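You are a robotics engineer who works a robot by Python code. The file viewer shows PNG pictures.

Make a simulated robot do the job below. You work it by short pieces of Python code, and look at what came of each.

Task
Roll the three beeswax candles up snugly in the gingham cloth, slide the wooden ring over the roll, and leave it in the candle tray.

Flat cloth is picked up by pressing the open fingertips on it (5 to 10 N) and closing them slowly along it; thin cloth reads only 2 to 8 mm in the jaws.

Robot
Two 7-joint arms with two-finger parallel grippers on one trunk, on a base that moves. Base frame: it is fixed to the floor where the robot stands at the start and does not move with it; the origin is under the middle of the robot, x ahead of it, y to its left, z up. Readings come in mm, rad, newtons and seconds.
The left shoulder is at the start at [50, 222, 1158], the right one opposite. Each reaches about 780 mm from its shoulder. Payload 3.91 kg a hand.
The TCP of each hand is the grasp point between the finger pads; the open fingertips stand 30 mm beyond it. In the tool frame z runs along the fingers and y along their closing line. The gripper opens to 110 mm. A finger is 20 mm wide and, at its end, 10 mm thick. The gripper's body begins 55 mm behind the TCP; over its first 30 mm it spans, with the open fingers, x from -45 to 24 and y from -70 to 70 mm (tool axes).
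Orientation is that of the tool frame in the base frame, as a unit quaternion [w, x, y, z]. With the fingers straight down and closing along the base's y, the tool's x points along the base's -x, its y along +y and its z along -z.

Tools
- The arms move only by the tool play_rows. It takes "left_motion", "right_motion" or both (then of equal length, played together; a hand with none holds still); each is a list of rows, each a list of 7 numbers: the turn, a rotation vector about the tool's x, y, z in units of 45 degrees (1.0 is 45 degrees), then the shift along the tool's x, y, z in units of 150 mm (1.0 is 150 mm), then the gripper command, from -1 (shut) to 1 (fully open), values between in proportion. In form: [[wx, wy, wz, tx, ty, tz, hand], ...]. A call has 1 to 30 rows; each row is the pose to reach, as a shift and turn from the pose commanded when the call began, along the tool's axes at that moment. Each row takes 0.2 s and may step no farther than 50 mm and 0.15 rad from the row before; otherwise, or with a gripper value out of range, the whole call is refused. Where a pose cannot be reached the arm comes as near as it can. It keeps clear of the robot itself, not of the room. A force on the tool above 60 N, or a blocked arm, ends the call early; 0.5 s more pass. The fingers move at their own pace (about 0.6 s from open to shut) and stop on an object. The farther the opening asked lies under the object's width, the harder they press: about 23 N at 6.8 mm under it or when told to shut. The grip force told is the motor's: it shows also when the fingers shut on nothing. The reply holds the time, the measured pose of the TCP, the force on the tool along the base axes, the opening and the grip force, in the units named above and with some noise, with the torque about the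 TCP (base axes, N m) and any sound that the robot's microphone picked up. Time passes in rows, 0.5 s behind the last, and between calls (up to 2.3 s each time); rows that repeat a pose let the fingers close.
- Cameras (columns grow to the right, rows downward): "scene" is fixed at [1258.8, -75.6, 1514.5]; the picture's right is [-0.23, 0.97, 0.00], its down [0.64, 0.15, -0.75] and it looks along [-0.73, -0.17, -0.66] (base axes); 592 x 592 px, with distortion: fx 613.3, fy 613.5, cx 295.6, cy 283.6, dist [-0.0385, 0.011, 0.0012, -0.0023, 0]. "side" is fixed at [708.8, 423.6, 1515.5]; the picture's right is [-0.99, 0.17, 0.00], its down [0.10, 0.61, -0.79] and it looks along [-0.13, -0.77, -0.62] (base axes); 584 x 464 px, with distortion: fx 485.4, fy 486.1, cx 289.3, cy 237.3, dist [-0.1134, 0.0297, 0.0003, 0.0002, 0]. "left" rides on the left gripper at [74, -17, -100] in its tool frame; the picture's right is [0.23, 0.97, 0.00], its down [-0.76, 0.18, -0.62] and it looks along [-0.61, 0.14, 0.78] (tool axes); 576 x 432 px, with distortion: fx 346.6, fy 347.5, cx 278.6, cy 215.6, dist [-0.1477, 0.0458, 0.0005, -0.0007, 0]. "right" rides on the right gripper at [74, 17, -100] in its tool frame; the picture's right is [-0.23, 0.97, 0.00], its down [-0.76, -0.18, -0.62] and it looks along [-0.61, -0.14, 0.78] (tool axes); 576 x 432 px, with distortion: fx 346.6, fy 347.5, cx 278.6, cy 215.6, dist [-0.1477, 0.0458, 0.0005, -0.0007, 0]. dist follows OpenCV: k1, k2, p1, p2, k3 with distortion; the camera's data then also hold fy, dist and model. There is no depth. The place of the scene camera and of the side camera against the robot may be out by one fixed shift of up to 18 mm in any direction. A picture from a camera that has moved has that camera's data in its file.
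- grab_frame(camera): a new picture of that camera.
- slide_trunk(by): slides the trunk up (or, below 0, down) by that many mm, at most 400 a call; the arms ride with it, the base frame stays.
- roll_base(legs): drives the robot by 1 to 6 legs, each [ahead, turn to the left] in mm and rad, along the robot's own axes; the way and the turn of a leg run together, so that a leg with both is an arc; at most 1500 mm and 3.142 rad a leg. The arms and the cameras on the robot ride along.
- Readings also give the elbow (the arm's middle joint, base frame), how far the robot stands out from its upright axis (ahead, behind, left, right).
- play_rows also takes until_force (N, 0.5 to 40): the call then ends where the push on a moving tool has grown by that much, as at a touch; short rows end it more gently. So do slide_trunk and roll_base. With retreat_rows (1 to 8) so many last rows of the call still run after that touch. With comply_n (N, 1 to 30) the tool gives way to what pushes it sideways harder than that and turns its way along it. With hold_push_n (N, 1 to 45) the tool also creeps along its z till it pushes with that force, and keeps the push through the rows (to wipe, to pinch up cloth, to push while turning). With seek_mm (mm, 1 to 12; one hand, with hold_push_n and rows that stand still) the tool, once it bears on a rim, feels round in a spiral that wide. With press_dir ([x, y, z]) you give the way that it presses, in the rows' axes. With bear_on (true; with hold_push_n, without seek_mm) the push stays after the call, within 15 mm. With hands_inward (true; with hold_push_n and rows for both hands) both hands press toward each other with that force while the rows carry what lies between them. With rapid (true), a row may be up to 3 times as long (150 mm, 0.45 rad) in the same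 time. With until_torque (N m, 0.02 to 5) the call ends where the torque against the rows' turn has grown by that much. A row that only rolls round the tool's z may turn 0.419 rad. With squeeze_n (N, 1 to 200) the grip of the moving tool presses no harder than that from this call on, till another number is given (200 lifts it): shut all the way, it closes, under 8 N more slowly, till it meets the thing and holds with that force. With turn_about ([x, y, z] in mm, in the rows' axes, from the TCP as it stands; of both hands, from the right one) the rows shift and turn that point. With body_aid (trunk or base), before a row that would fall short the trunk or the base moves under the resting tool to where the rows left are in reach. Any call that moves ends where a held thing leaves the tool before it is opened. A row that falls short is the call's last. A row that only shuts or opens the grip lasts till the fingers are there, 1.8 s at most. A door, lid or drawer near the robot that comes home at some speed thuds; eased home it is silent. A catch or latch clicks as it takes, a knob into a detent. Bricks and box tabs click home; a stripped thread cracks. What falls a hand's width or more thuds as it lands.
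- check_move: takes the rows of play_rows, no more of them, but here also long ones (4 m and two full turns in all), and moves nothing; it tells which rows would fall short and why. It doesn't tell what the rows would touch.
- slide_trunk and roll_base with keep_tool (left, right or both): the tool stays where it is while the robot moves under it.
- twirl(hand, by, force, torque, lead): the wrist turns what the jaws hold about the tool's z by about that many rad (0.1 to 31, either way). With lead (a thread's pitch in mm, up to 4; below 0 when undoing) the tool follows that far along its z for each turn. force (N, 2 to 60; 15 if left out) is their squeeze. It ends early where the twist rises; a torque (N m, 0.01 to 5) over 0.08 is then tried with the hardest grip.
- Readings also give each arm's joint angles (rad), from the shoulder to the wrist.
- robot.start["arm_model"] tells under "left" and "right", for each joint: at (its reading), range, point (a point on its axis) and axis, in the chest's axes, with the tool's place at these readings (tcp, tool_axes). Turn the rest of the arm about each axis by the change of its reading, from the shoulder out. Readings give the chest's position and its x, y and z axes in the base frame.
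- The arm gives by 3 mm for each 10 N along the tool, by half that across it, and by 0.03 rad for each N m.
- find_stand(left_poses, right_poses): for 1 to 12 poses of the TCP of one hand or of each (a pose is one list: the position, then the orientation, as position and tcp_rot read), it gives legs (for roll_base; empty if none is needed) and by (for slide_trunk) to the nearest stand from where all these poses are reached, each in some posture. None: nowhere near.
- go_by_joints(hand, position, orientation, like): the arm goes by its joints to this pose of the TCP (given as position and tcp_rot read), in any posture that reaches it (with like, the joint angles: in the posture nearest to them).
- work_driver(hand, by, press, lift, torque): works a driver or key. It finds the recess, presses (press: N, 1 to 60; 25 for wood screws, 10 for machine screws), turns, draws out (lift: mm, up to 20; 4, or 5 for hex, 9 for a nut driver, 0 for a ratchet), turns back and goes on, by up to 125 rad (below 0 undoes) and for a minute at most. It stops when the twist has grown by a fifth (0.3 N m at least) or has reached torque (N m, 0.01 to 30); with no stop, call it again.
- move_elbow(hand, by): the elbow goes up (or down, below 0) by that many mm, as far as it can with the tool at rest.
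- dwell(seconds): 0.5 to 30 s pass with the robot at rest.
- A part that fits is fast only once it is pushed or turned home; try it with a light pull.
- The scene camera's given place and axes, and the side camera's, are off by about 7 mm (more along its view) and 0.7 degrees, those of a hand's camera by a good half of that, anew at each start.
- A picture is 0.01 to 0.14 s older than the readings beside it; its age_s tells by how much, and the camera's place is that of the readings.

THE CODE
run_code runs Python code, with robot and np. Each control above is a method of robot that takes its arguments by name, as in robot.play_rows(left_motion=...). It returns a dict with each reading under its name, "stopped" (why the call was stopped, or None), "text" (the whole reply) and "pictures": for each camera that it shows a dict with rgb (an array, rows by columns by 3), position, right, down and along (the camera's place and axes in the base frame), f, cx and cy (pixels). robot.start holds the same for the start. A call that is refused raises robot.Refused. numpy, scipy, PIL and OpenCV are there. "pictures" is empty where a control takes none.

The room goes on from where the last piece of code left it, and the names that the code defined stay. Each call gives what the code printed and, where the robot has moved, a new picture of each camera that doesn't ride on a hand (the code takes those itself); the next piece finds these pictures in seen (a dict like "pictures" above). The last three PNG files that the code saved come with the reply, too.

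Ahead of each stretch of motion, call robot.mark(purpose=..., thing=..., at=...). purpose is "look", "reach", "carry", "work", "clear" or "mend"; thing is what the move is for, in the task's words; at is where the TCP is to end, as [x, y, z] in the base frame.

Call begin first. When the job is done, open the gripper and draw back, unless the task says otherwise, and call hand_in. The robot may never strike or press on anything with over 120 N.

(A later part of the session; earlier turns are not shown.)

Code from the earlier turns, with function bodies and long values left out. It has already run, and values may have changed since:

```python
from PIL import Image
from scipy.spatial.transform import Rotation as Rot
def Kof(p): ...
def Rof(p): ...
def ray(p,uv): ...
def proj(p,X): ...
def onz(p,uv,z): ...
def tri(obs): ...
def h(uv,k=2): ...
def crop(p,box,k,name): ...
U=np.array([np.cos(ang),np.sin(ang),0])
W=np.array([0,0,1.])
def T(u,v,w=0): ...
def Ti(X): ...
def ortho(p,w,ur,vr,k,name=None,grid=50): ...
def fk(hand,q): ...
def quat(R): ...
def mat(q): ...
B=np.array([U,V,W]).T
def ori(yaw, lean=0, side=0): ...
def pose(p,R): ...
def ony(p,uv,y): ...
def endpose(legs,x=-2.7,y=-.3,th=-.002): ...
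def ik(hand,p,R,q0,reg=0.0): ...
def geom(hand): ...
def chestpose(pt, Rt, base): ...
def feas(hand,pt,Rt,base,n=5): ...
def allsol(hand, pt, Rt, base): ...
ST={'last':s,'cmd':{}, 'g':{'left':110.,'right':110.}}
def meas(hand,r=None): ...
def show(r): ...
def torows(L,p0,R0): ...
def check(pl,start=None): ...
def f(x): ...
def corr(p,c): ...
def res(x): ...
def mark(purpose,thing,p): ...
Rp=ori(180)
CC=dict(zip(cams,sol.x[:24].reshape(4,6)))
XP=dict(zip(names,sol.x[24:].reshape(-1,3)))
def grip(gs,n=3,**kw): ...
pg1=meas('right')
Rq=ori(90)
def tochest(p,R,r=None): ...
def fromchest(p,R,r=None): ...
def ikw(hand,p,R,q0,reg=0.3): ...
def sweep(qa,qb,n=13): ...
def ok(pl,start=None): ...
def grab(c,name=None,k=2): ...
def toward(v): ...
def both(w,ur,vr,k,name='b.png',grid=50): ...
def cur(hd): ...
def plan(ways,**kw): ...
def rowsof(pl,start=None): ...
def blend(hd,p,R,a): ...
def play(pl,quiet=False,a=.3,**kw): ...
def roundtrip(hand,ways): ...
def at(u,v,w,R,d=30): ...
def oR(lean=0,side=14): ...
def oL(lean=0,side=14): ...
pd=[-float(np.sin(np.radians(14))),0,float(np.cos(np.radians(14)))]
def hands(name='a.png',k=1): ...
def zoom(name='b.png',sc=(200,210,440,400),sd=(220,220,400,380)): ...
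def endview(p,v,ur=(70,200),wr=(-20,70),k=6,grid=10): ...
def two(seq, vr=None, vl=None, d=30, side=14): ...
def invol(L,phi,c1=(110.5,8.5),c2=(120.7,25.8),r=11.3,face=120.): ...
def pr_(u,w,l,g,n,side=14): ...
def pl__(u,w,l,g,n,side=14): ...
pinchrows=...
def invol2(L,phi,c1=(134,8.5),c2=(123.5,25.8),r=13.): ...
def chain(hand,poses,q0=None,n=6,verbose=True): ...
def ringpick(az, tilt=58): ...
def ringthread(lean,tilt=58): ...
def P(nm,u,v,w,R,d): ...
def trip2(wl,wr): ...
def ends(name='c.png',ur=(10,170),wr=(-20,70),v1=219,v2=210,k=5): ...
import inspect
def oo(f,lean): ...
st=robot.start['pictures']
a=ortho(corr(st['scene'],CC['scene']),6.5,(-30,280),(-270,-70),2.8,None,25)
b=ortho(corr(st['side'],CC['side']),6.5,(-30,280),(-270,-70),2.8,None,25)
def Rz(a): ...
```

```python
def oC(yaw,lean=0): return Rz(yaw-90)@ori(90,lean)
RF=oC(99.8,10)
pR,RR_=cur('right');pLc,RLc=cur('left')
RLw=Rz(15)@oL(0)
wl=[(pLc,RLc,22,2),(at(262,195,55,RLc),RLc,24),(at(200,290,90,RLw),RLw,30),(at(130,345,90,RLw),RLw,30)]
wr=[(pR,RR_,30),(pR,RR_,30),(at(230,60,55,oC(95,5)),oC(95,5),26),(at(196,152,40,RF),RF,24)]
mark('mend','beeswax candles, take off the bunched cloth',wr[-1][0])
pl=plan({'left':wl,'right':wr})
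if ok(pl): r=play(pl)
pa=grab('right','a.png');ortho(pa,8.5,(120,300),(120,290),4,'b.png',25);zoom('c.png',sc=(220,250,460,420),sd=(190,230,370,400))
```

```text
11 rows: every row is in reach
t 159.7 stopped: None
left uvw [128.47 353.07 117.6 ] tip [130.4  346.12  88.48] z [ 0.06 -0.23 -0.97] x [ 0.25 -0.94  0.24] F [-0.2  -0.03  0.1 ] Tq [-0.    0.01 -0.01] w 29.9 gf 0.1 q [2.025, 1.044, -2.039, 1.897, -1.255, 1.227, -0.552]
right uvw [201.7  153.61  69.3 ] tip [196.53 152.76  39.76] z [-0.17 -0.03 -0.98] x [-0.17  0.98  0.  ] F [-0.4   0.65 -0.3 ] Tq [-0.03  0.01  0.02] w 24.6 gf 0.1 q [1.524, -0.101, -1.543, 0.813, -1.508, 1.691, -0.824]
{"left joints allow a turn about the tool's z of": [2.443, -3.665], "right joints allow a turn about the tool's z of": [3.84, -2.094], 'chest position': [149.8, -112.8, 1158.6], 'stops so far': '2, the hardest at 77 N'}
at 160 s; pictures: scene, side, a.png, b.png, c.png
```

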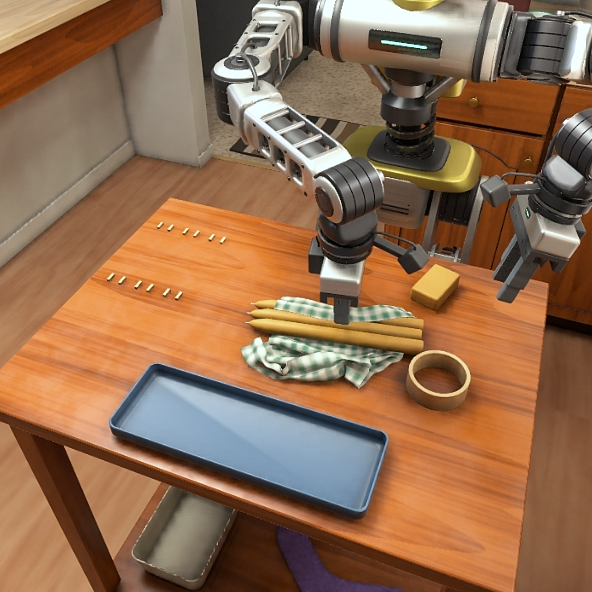

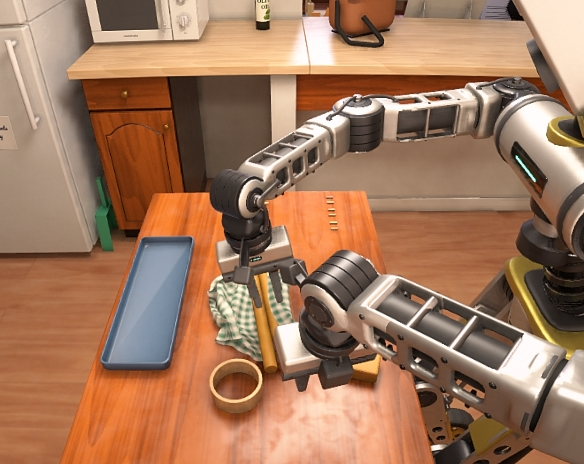

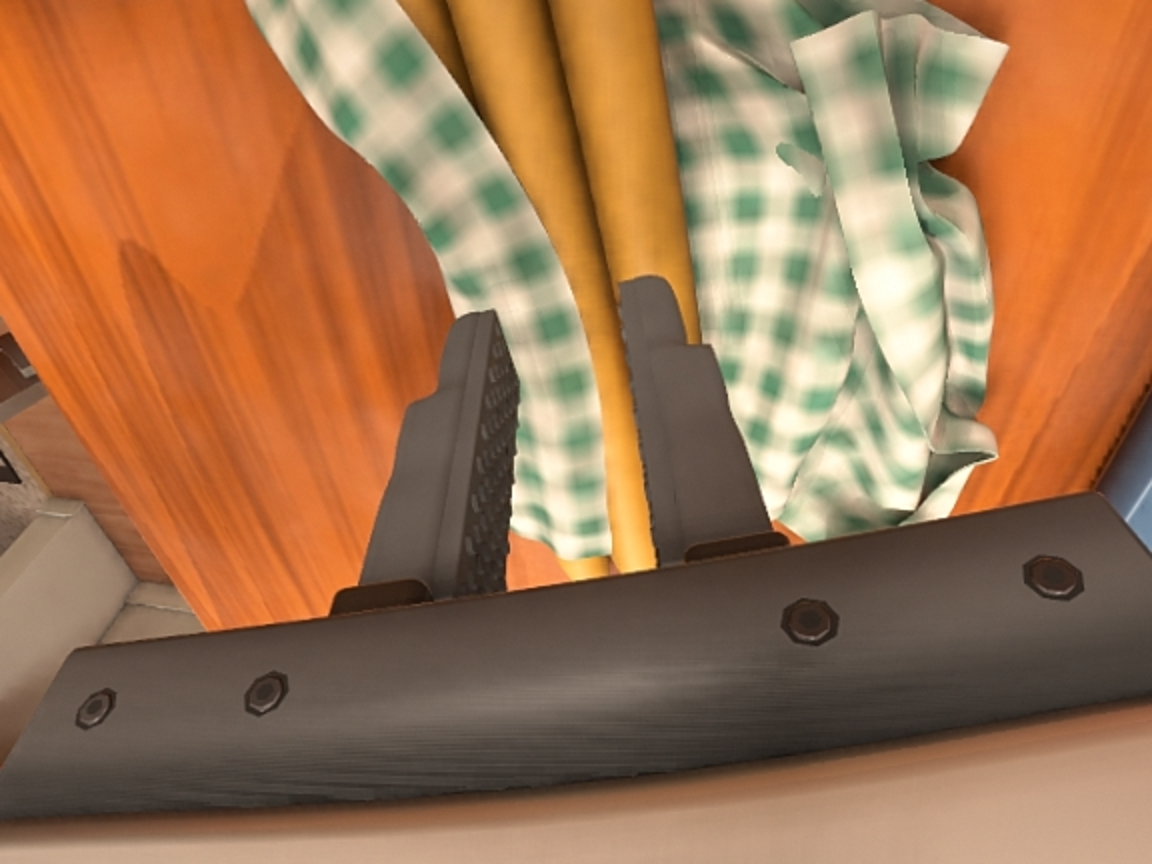

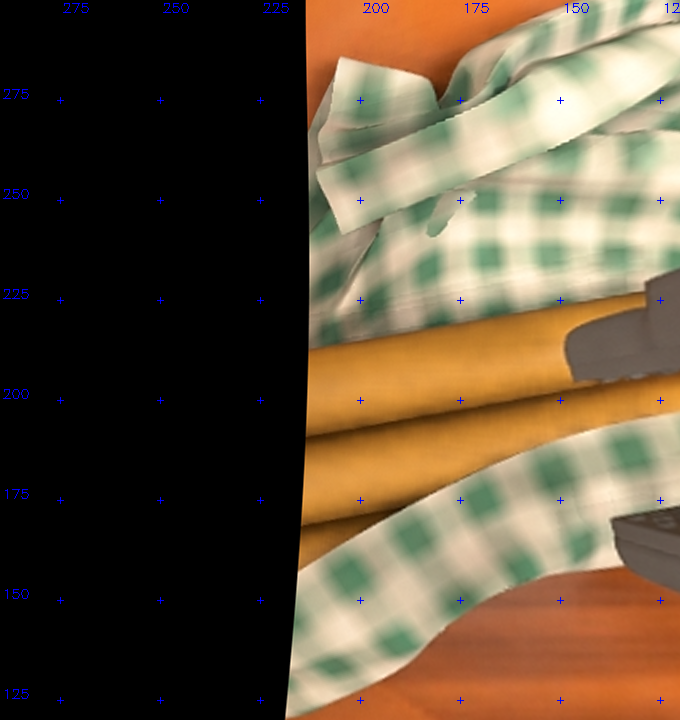

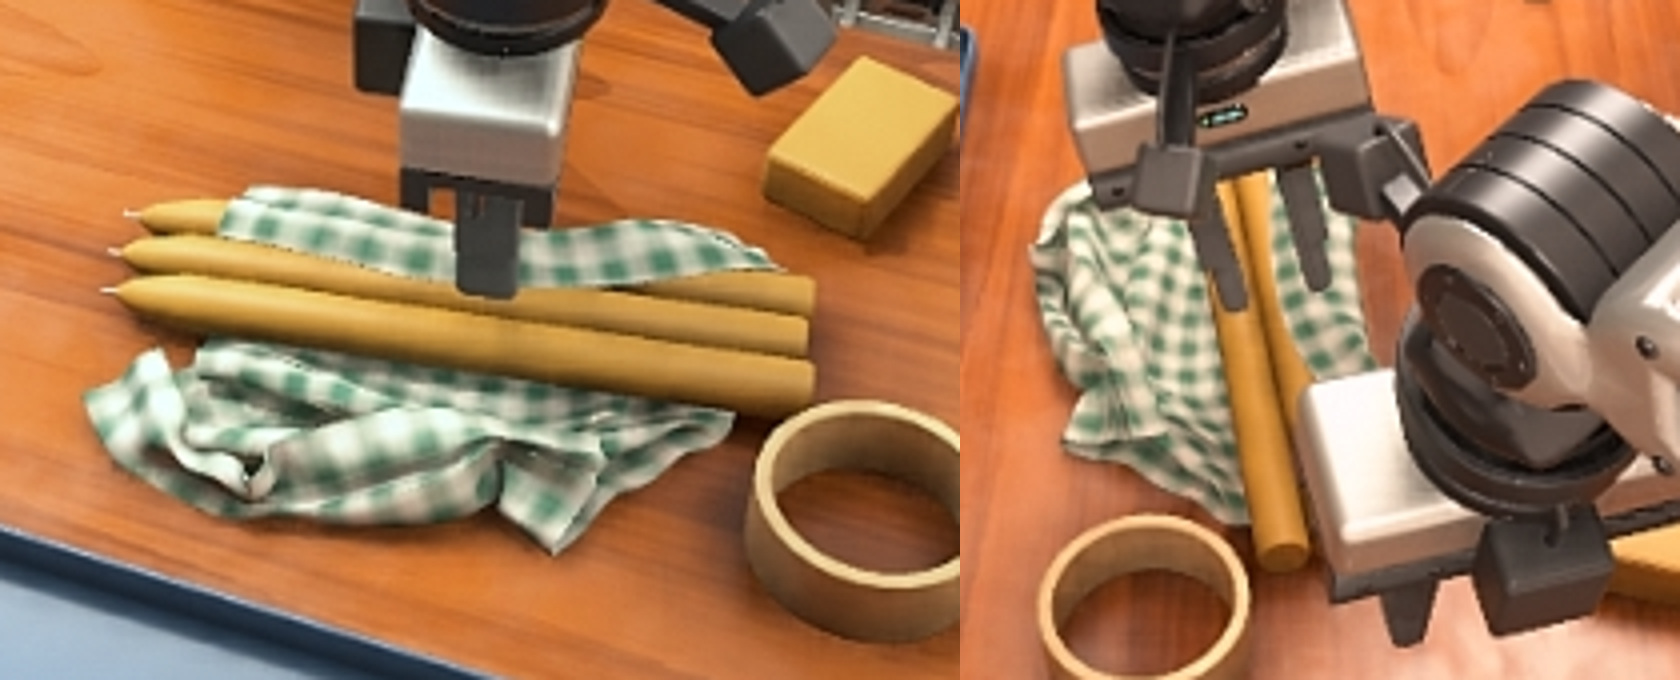

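```python
pb=grab('left','a.png');ps=grab('side');pc=grab('scene')
print(Ti(pb['position']))
ims=[ortho(ps,12,(150,300),(220,350),3.5,None,25),ortho(ps,27,(150,300),(220,350),3.5,None,25),ortho(pb,8.5,(150,300),(220,350),3.5,None,25)]
ims2=[ortho(pc,12,(150,300),(220,350),3.5,None,25),ortho(pc,27,(150,300),(220,350),3.5,None,25),ortho(pb,26,(150,300),(220,350),3.5,None,25)]
Image.fromarray(np.vstack([np.hstack(ims),np.hstack(ims2)])).save('b.png')
```

```text
[155.46 311.62 233.36]
at 160 s; pictures: a.png, b.png
```

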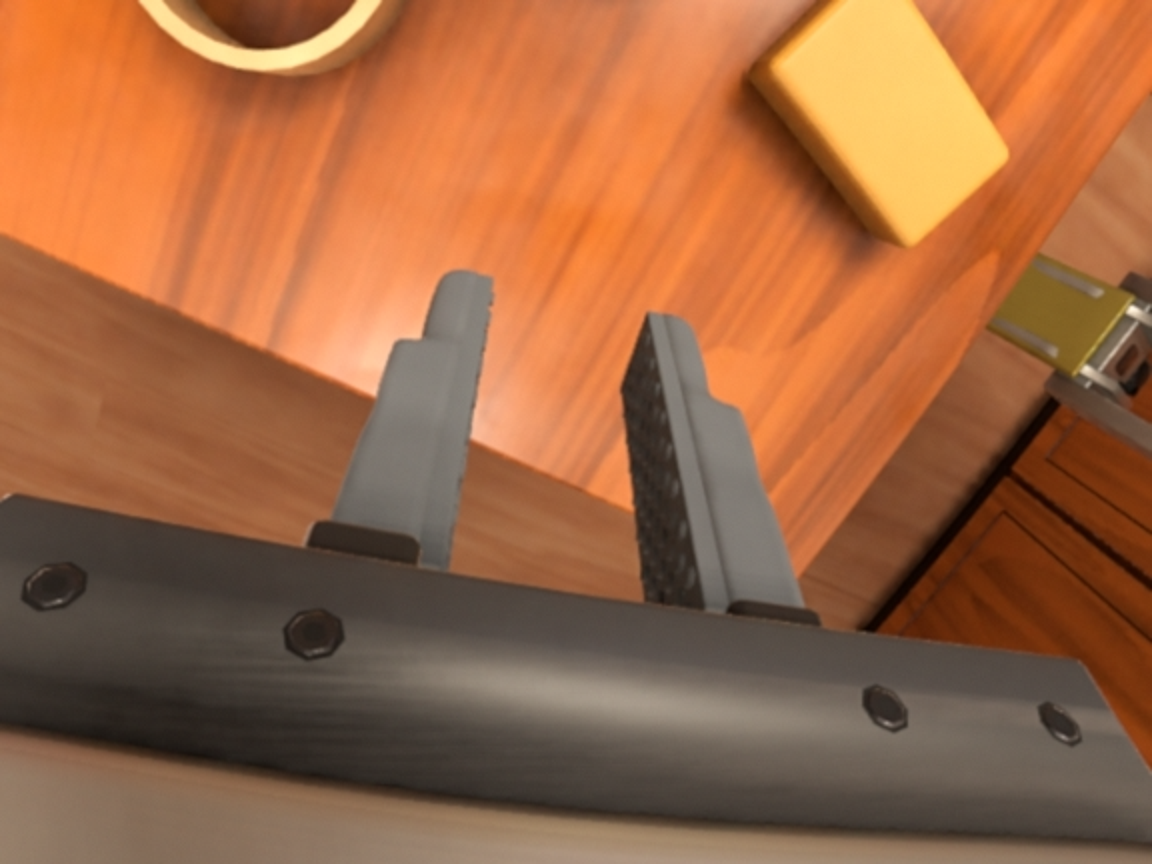

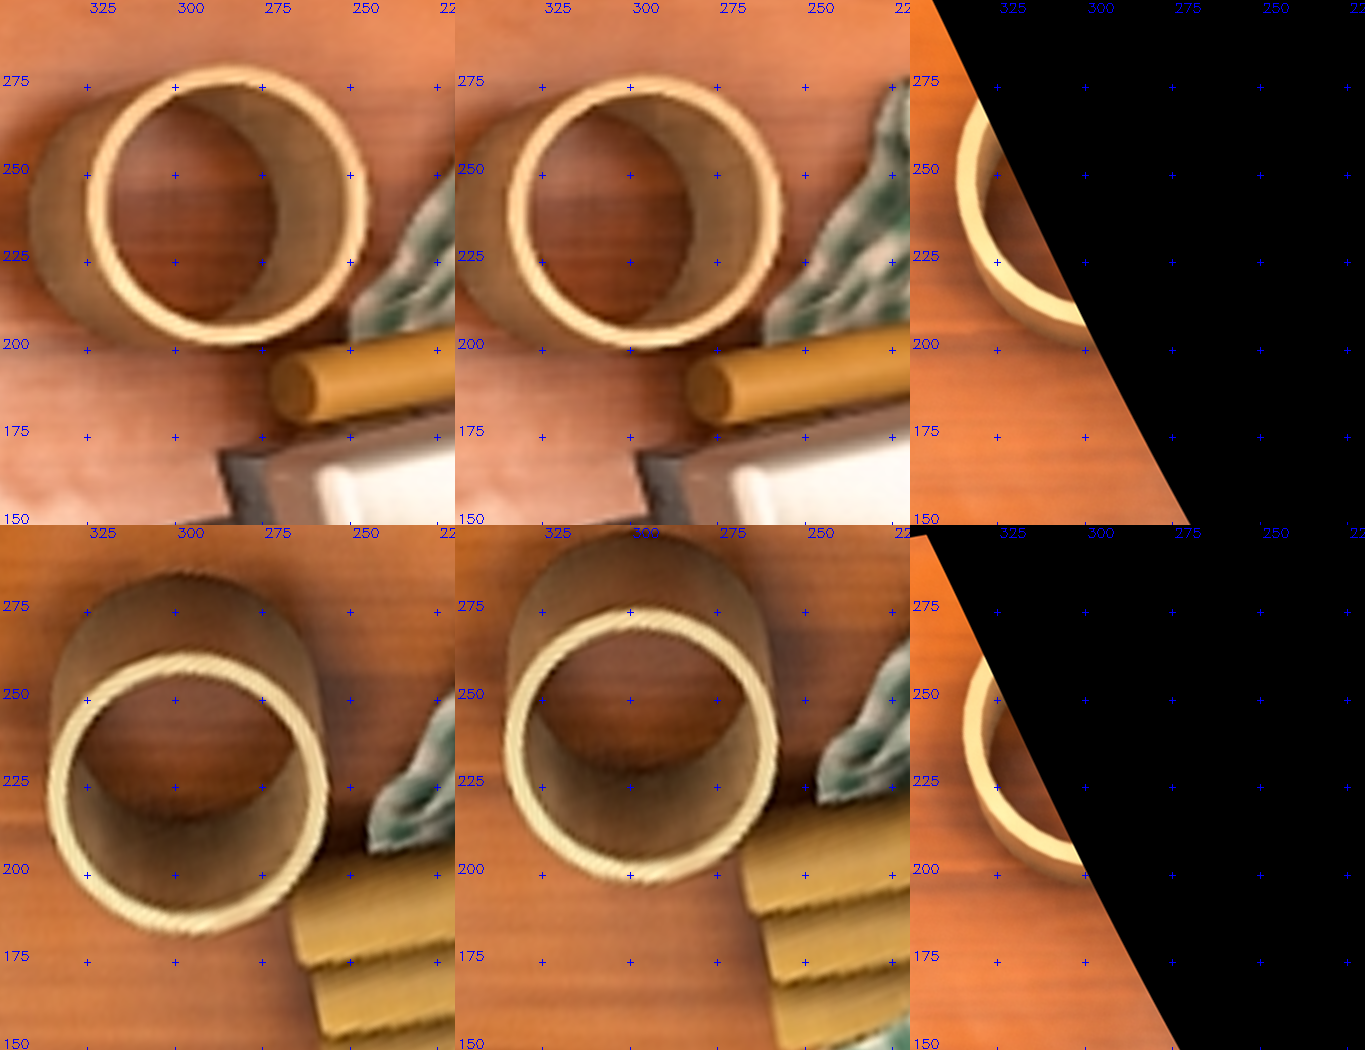

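```python
RF=oC(99.7,0)
pl=plan({'right':[(at(194,195,32,RF),RF,6,3),(at(194,195,22,RF),RF,6,1.5)]})
if ok(pl):
    r=play(pl)
    g=[6]*3+list(np.linspace(6,38,8))[1:]+[38]
    r=robot.play_rows(right_motion=[[0,0,0,0,0,0,float(x/55-1)] for x in g],hold_push_n=3,squeeze_n=15)
    ST['last']={**ST['last'],**r};ST['g']['right']=38.;p,Rm=meas('right');ST['C']['right']=(p-1*W,RF);show(r)
pa=grab('right','a.png');ortho(pa,8.5,(120,300),(120,290),4,'b.png',25);
```

```text
7 rows: every row is in reach
t 161.5 stopped: None
left uvw [128.59 352.99 117.5 ] tip [130.51 346.03  88.38] z [ 0.06 -0.23 -0.97] x [ 0.25 -0.94  0.24] F [-0.78 -0.22 -0.2 ] Tq [-0.03 -0.   -0.01] w 29.9 gf 0.0 q [2.023, 1.044, -2.039, 1.897, -1.255, 1.227, -0.553]
right uvw [193.48 194.34  52.2 ] tip [193.44 194.37  22.2 ] z [-0.  0. -1.] x [-0.16  0.99  0.  ] F [-1.39  0.49  0.  ] Tq [ 0.01  0.   -0.02] w 7.8 gf 0.0 q [1.508, -0.124, -1.587, 0.955, -1.616, 1.529, -0.656]
{"right joints allow a turn about the tool's z of": [3.665, -2.269], 'chest position': [149.8, -112.8, 1158.6], 'stops so far': '2, the hardest at 77 N'}
t 163.9 stopped: None
left uvw [128.49 352.97 117.6 ] tip [130.41 346.02  88.48] z [ 0.06 -0.23 -0.97] x [ 0.25 -0.94  0.24] F [ 0.39 -0.55 -1.2 ] Tq [0.03 0.02 0.  ] w 29.9 gf 0.1 q [2.023, 1.044, -2.039, 1.897, -1.255, 1.227, -0.553]
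right uvw [193.97 195.12  47.9 ] tip [194.14 195.15  17.9 ] z [ 0.01  0.   -1.  ] x [-0.17  0.99 -0.  ] F [ 0.02 -0.1   2.1 ] Tq [ 0.02 -0.07  0.01] w 38.3 gf 0.0 q [1.499, -0.124, -1.593, 0.958, -1.625, 1.517, -0.653]
{"right joints allow a turn about the tool's z of": [3.665, -2.269], 'chest position': [149.7, -112.8, 1158.6], 'stops so far': '2, the hardest at 77 N'}
at 164 s; pictures: scene, side, a.png, b.png
```

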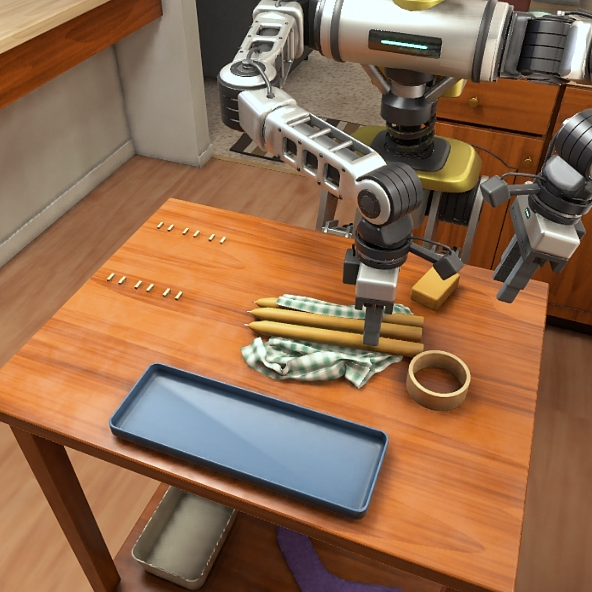

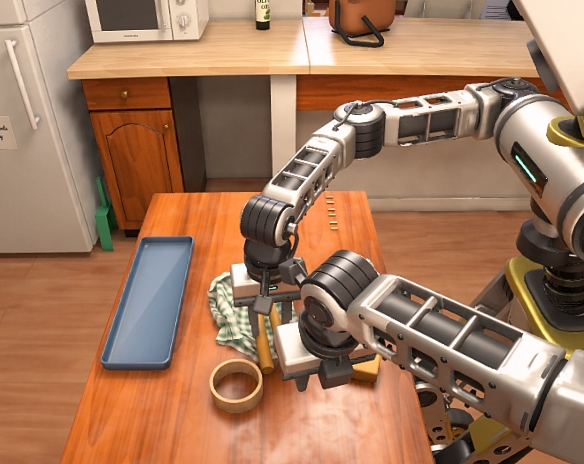

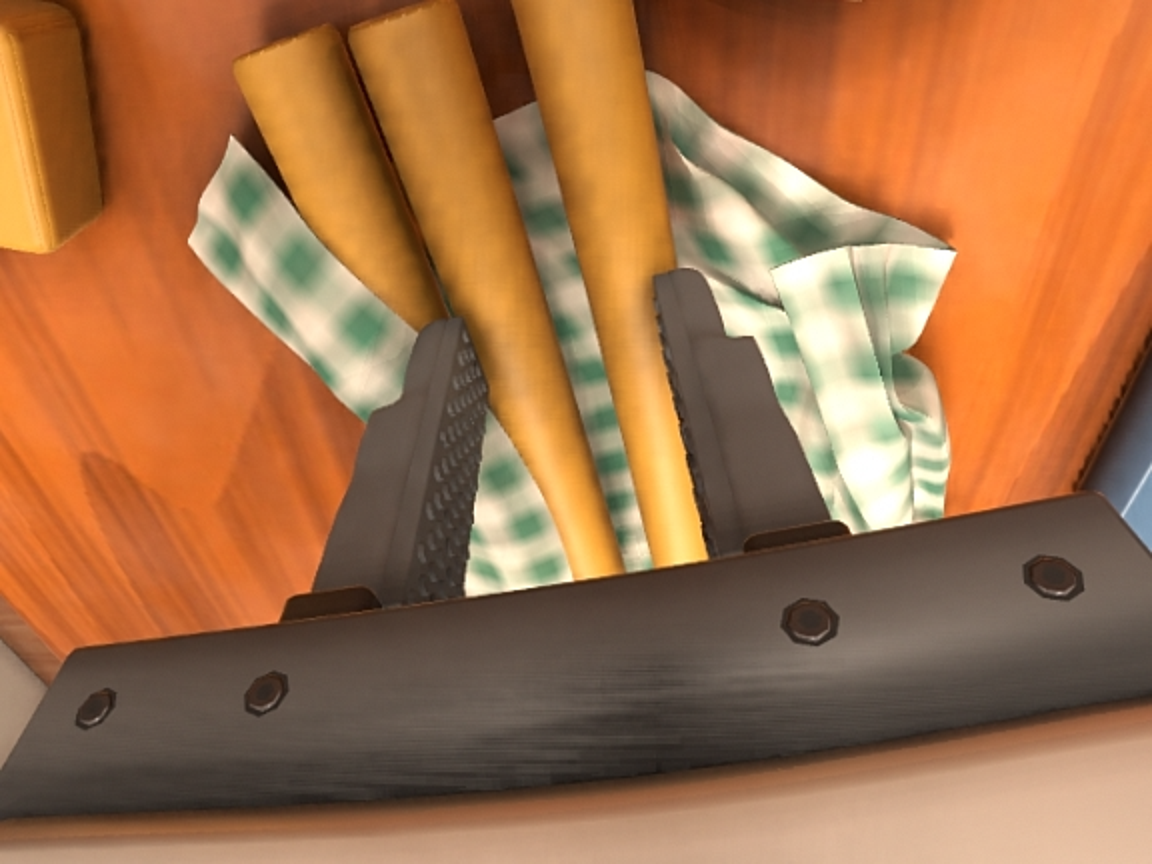

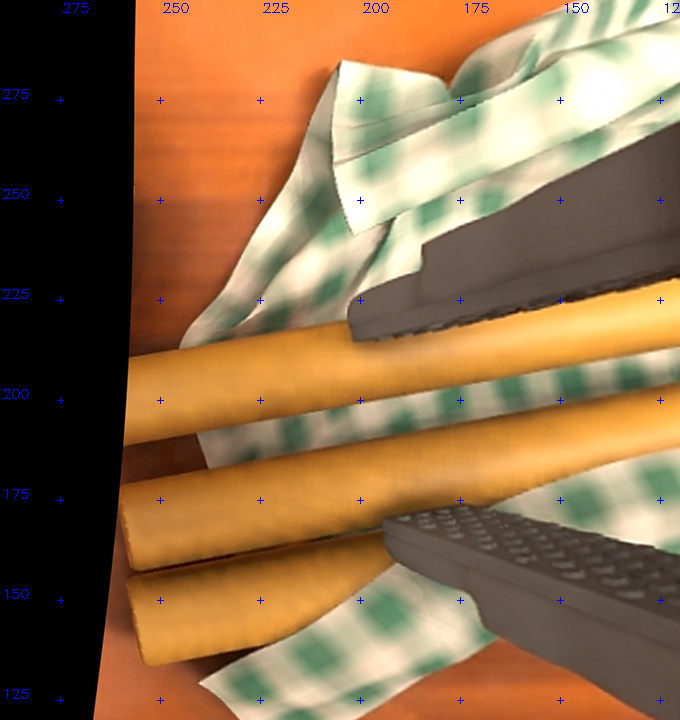

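```python
RF=oC(99.3,0)
mark('mend','front beeswax candle',T(218.8,157,35))
pl=plan({'right':[(at(195,193,27,RF),RF,36,1),(at(218.8,157,27,RF),RF,24,3),(at(218.8,157,21,RF),RF,24,1)]})
if ok(pl): r=play(pl,quiet=True)
pa=grab('right','a.png');ortho(pa,8.5,(150,270),(100,230),5,'b.png',25);show(ST['last'])
```

```text
7 rows: every row is in reach
t 165.9 stopped: None
left uvw [128.59 352.99 117.5 ] tip [130.51 346.03  88.38] z [ 0.06 -0.23 -0.97] x [ 0.25 -0.94  0.24] F [0.22 0.54 0.5 ] Tq [-0.01  0.03  0.  ] w 29.9 gf 0.0 q [2.023, 1.044, -2.039, 1.897, -1.255, 1.227, -0.553]
right uvw [219.46 156.56  50.2 ] tip [219.41 156.6   20.2 ] z [-0.  0. -1.] x [-0.17  0.99  0.  ] F [-0.37  0.45  0.  ] Tq [0.01 0.03 0.01] w 23.6 gf 0.0 q [1.506, -0.045, -1.587, 0.944, -1.614, 1.525, -0.745]
{"right joints allow a turn about the tool's z of": [3.665, -2.269], 'chest position': [149.8, -112.8, 1158.6], 'stops so far': '2, the hardest at 77 N', 'taken': ''}
at 166 s; pictures: scene, side, a.png, b.png
```

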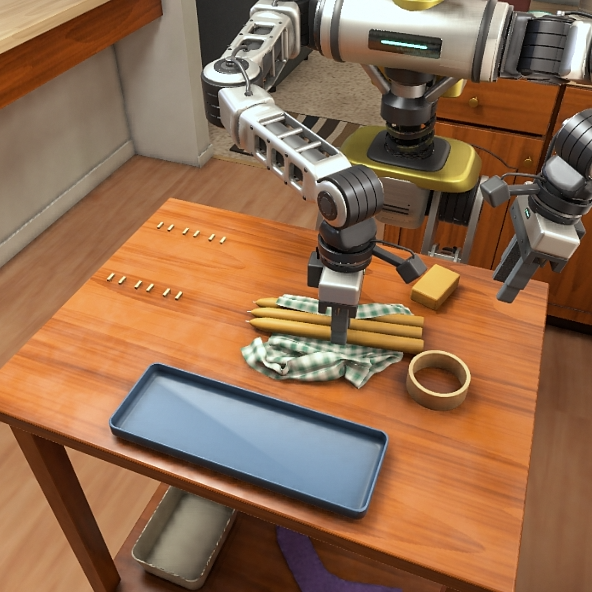

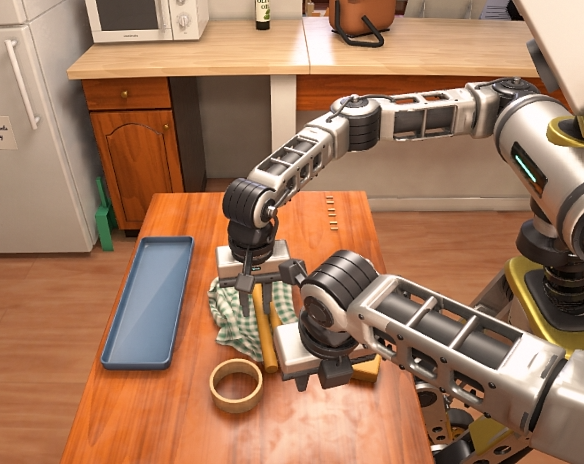

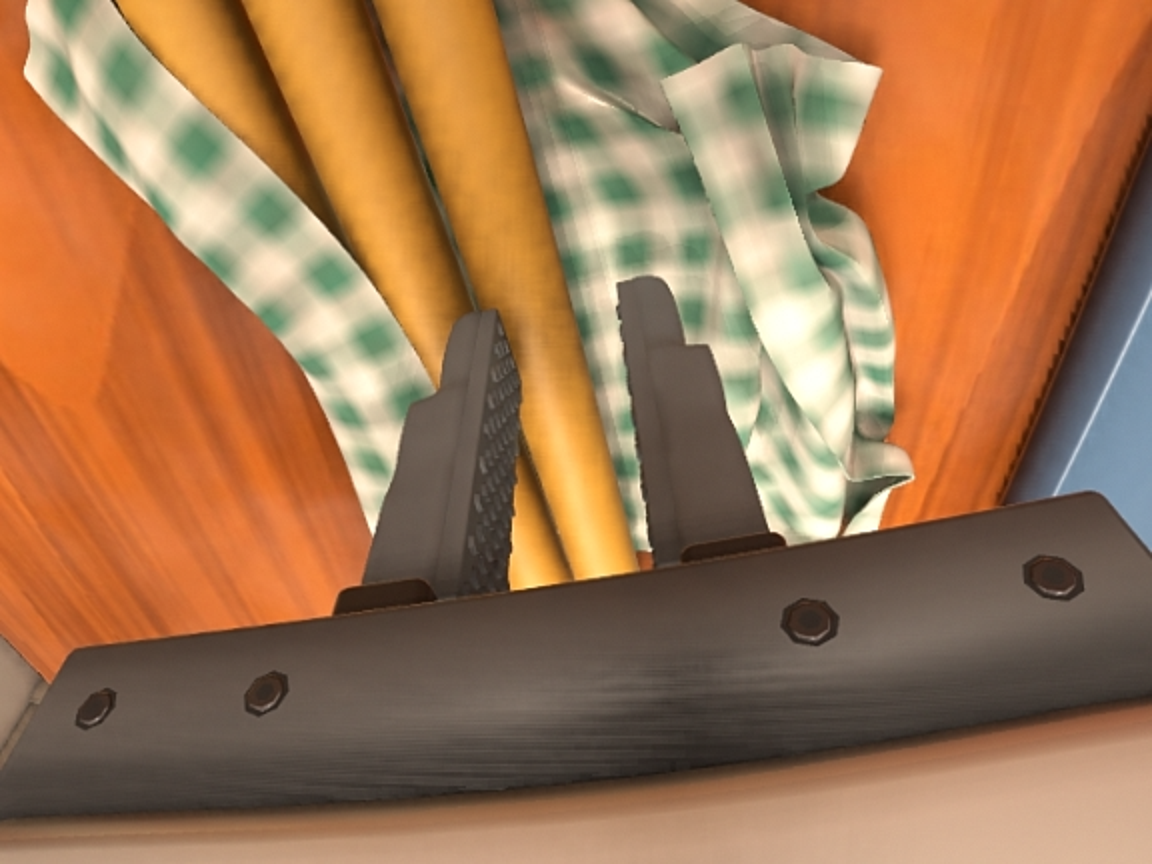

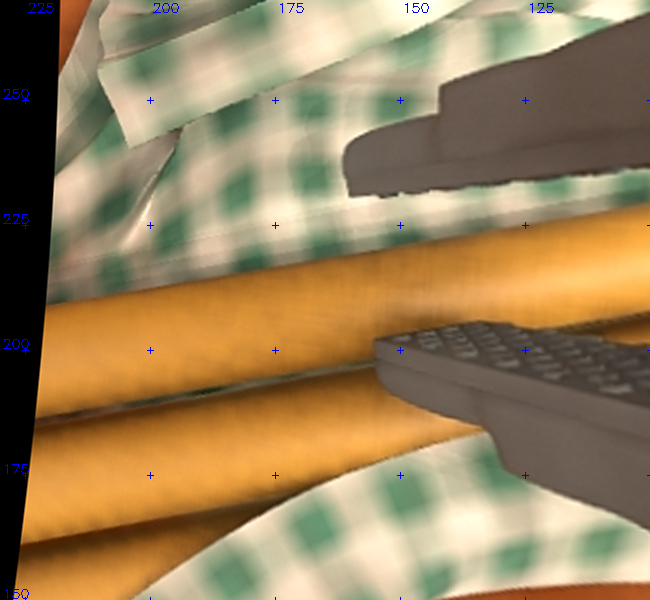

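```python
RS=oC(99.5,-14);nrm=Rz(9.5)@U
mark('mend','beeswax candles, roll two aside',at(174,154,22,RS))
pl=plan({'right':[(at(212,158,26,oC(99.5,-7)),oC(99.5,-7),24,1.5),(at(204,159,25.5,RS),RS,24,1.5)]})
if ok(pl):
    r=play(pl,quiet=True)
    p,R=cur('right');d=R.T@(-nrm)
    xs=[0]*3+list(np.linspace(0,32,9))[1:]
    r=robot.play_rows(right_motion=[[0,0,0,*[float(a) for a in d*x/150],24/55-1] for x in xs],hold_push_n=3,press_dir=[float(a) for a in R.T@(-W)])
    ST['last']={**ST['last'],**r};p,Rm=meas('right');ST['C']['right']=(p-1*W,RS);show(r)
pa=grab('right','a.png');ortho(pa,8.5,(120,260),(100,240),5,'b.png',25);
```

```text
5 rows: every row is in reach
t 170.0 stopped: None
left uvw [128.59 352.99 117.5 ] tip [130.51 346.03  88.38] z [ 0.06 -0.23 -0.97] x [ 0.25 -0.94  0.24] F [ 0.33 -0.15 -0.2 ] Tq [-0.01  0.01  0.03] w 29.9 gf 0.1 q [2.023, 1.044, -2.039, 1.897, -1.255, 1.227, -0.553]
right uvw [165.73 152.    45.3 ] tip [172.84 153.1   16.18] z [ 0.24  0.04 -0.97] x [-0.16  0.99 -0.  ] F [0.26 0.95 1.6 ] Tq [-0.01  0.01  0.05] w 23.1 gf 0.0 q [1.527, 0.152, -1.663, 1.525, -1.841, 1.389, -0.328]
{"right joints allow a turn about the tool's z of": [3.84, -2.618], 'chest position': [149.8, -112.8, 1158.6], 'stops so far': '2, the hardest at 77 N'}
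at 170 s; pictures: scene, side, a.png, b.png
```

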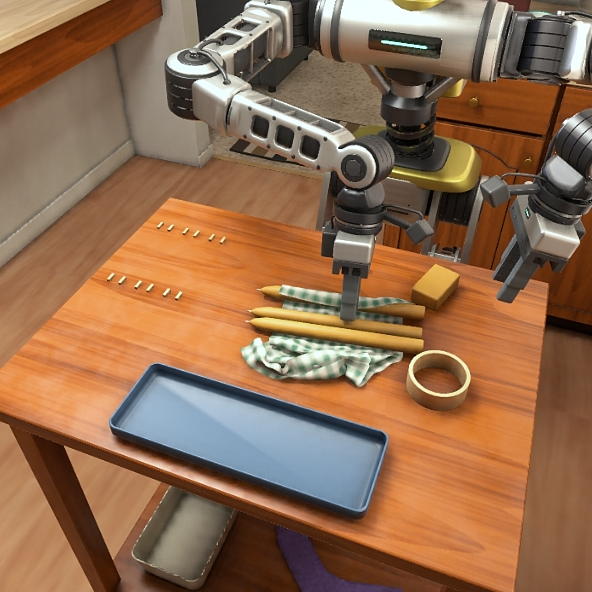

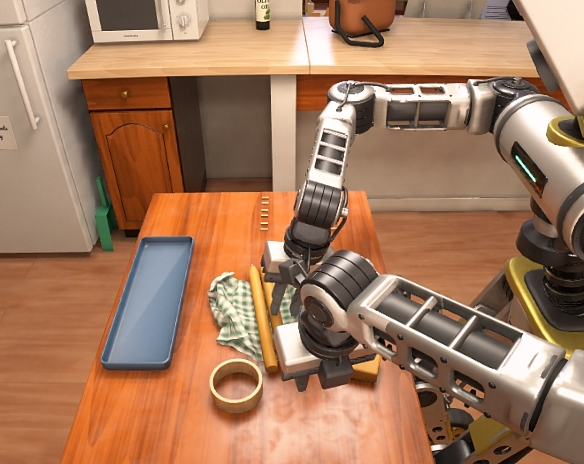

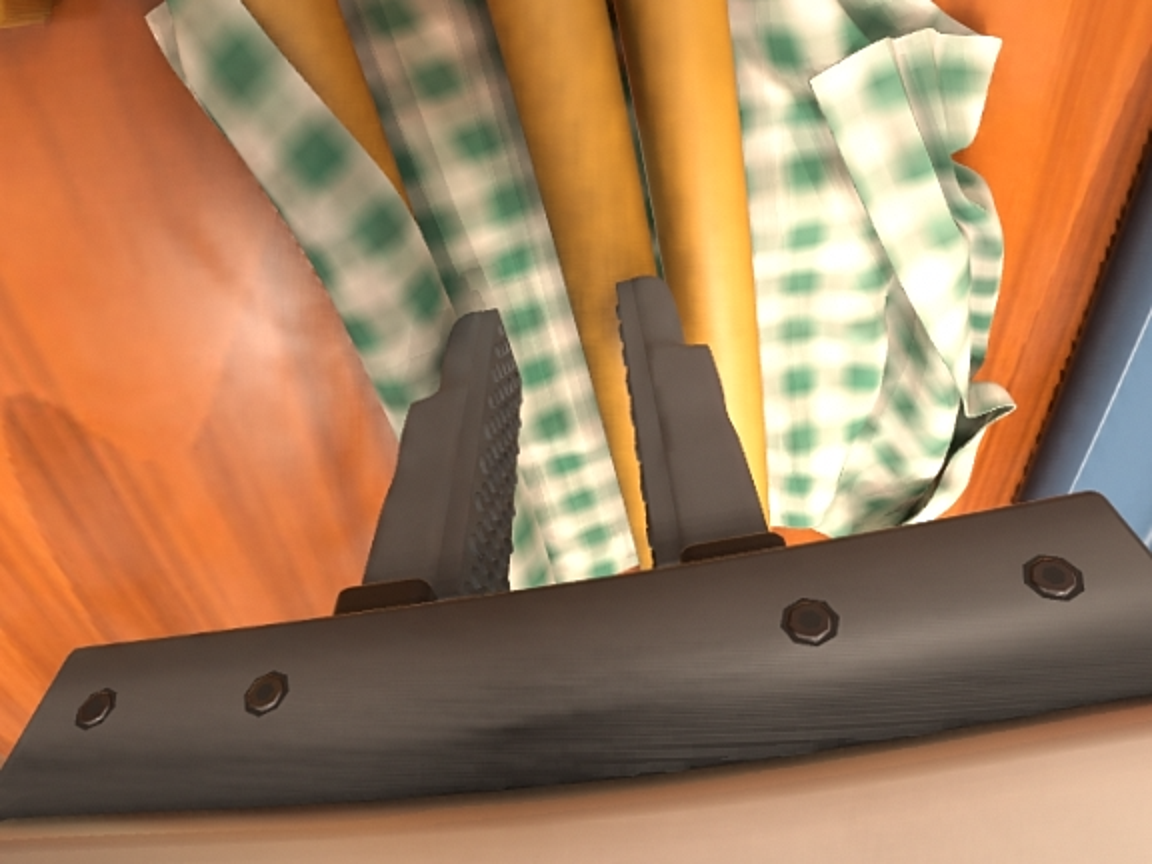

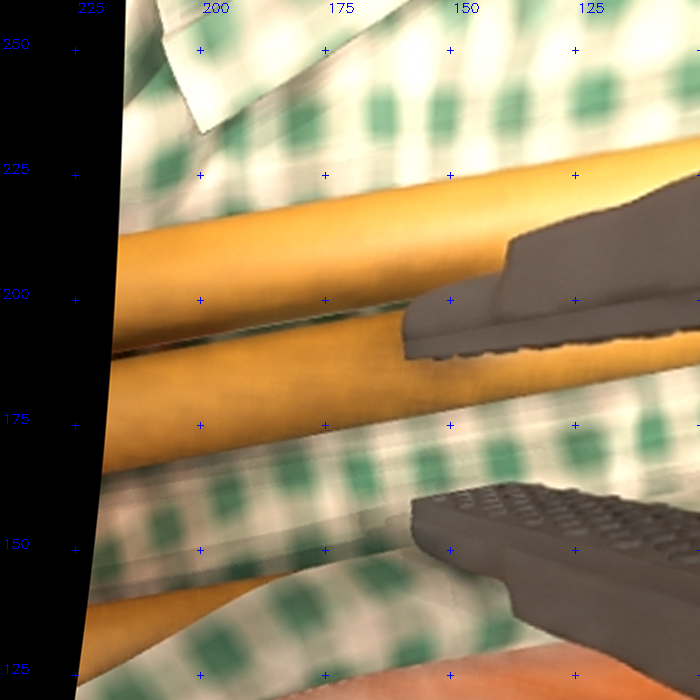

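```python
RS=oC(99.5,12)
pl=plan({'right':[(at(175,153.5,23,oC(99.5,-6)),oC(99.5,-6),24,1.5),(at(177,153.5,25,RS),RS,24,2.5)]})
if ok(pl):
    r=play(pl,quiet=True)
    p,R=cur('right');d=R.T@(-nrm)
    xs=[0]*3+list(np.linspace(0,25,8))[1:]+[25]
    r=robot.play_rows(right_motion=[[0,0,0,*[float(a) for a in d*x/150],24/55-1] for x in xs],hold_push_n=2.5,press_dir=[float(a) for a in R.T@(-W)])
    ST['last']={**ST['last'],**r};p,Rm=meas('right');ST['C']['right']=(p-1*W,RS);show(r)
pa=grab('right','a.png');ortho(pa,8.5,(100,240),(100,240),5,'b.png',25);
```

```text
7 rows: every row is in reach
t 174.1 stopped: None
left uvw [128.39 352.96 117.6 ] tip [130.32 346.    88.48] z [ 0.06 -0.23 -0.97] x [ 0.25 -0.94  0.24] F [0.12 0.52 0.1 ] Tq [0.06 0.02 0.  ] w 29.9 gf 0.0 q [2.023, 1.044, -2.039, 1.897, -1.255, 1.227, -0.553]
right uvw [157.07 150.36  51.1 ] tip [151.07 149.39  21.72] z [-0.2  -0.03 -0.98] x [-0.17  0.99  0.  ] F [-0.24 -1.05  2.5 ] Tq [ 0.03 -0.04 -0.03] w 23.4 gf 0.0 q [1.489, 0.009, -1.571, 1.094, -1.478, 1.653, -0.646]
{"right joints allow a turn about the tool's z of": [3.665, -2.269], 'chest position': [149.6, -112.8, 1158.6], 'stops so far': '2, the hardest at 77 N'}
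at 174 s; pictures: scene, side, a.png, b.png
```

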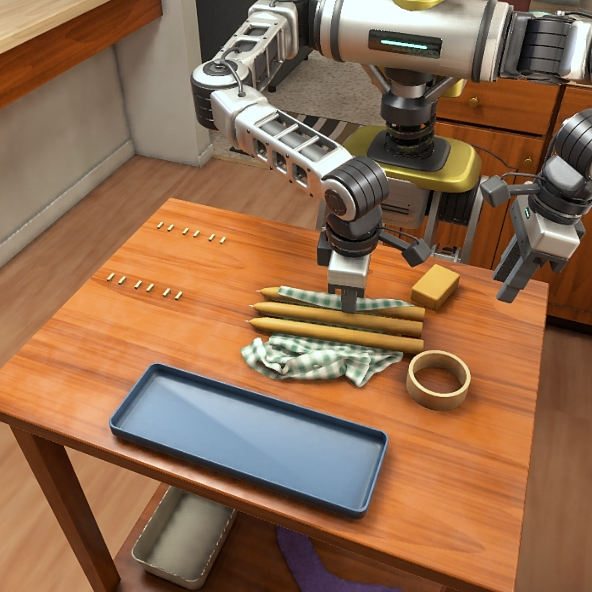

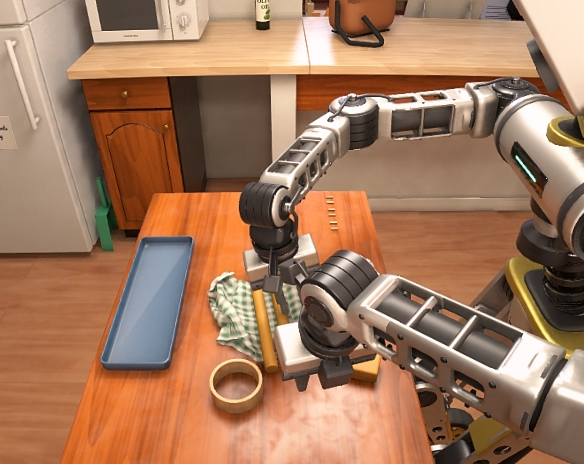

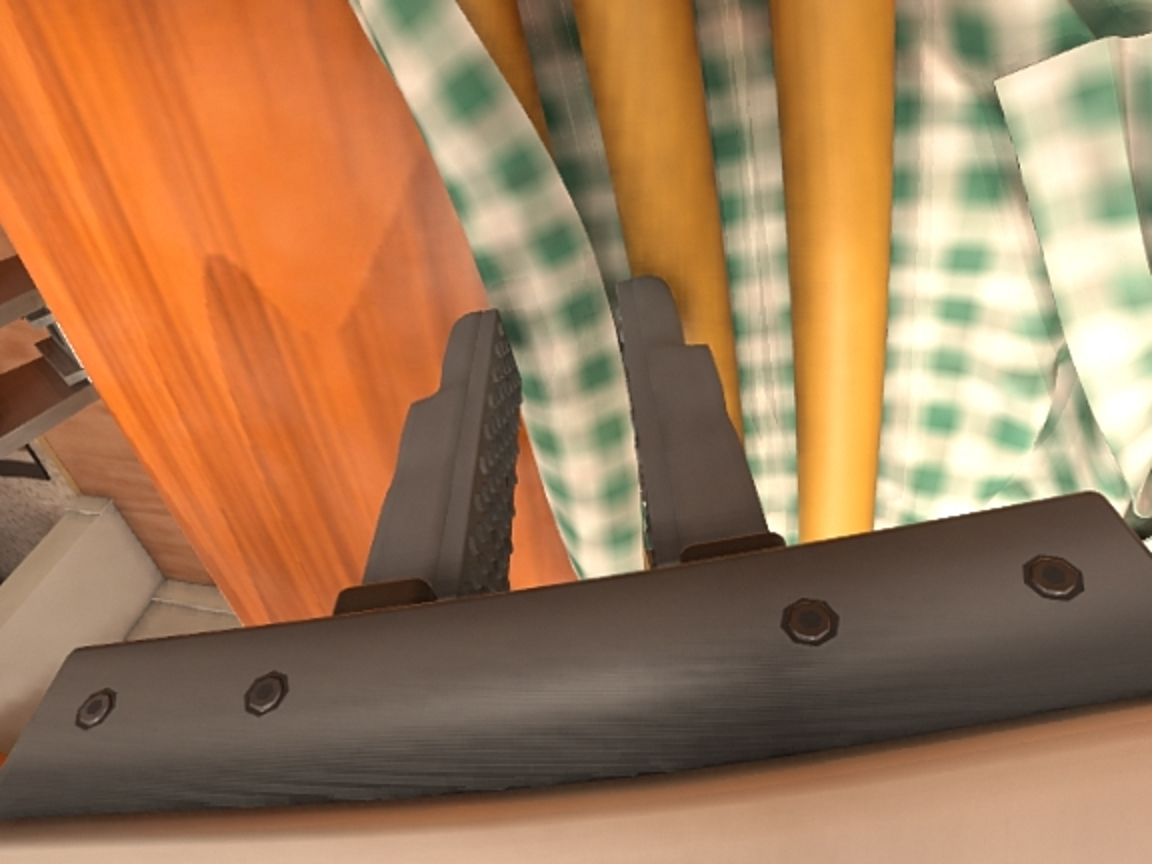

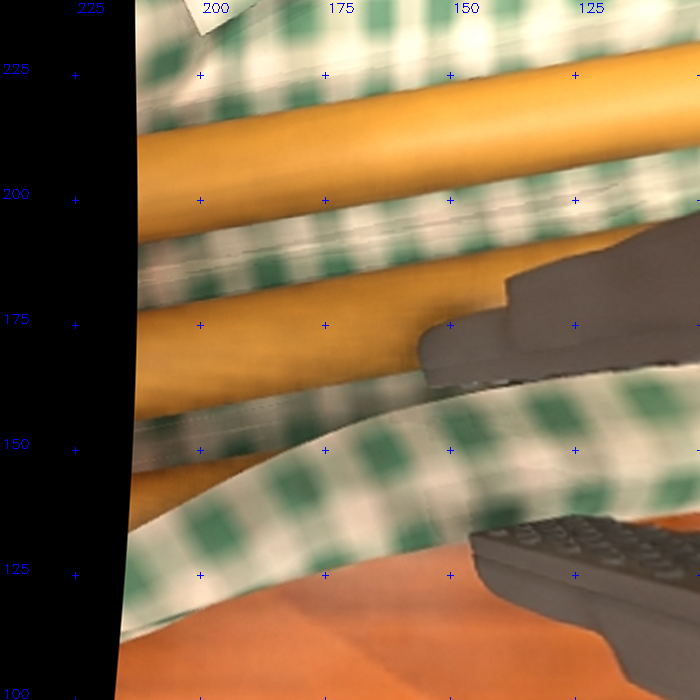

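```python
RF=oC(99.5,0)
mark('mend','front beeswax candle',T(212.3,155,34.5))
pl=plan({'right':[(at(151,149.4,29,RS),RS,24,1.5),(at(208,155,30,RF),RF,24,3),(at(212.3,155,23,RF),RF,24,1)]})
if ok(pl): r=play(pl)
pa=grab('right','a.png');ortho(pa,8.5,(110,250),(100,230),5,'b.png',25);
```

```text
8 rows: every row is in reach
t 176.1 stopped: None
left uvw [128.59 352.99 117.5 ] tip [130.51 346.03  88.38] z [ 0.06 -0.23 -0.97] x [ 0.25 -0.94  0.24] F [-0.18 -0.13 -0.5 ] Tq [-0.02  0.02  0.01] w 29.9 gf 0.1 q [2.023, 1.044, -2.039, 1.897, -1.255, 1.227, -0.553]
right uvw [212.02 154.3   52.8 ] tip [211.98 154.25  22.8 ] z [-0. -0. -1.] x [-0.17  0.99 -0.  ] F [-0.8  -0.73 -0.3 ] Tq [ 0.01 -0.01 -0.01] w 23.6 gf 0.1 q [1.518, -0.021, -1.597, 0.997, -1.602, 1.522, -0.716]
{"right joints allow a turn about the tool's z of": [3.665, -2.269], 'chest position': [149.8, -112.8, 1158.6], 'stops so far': '2, the hardest at 77 N'}
at 176 s; pictures: scene, side, a.png, b.png
```

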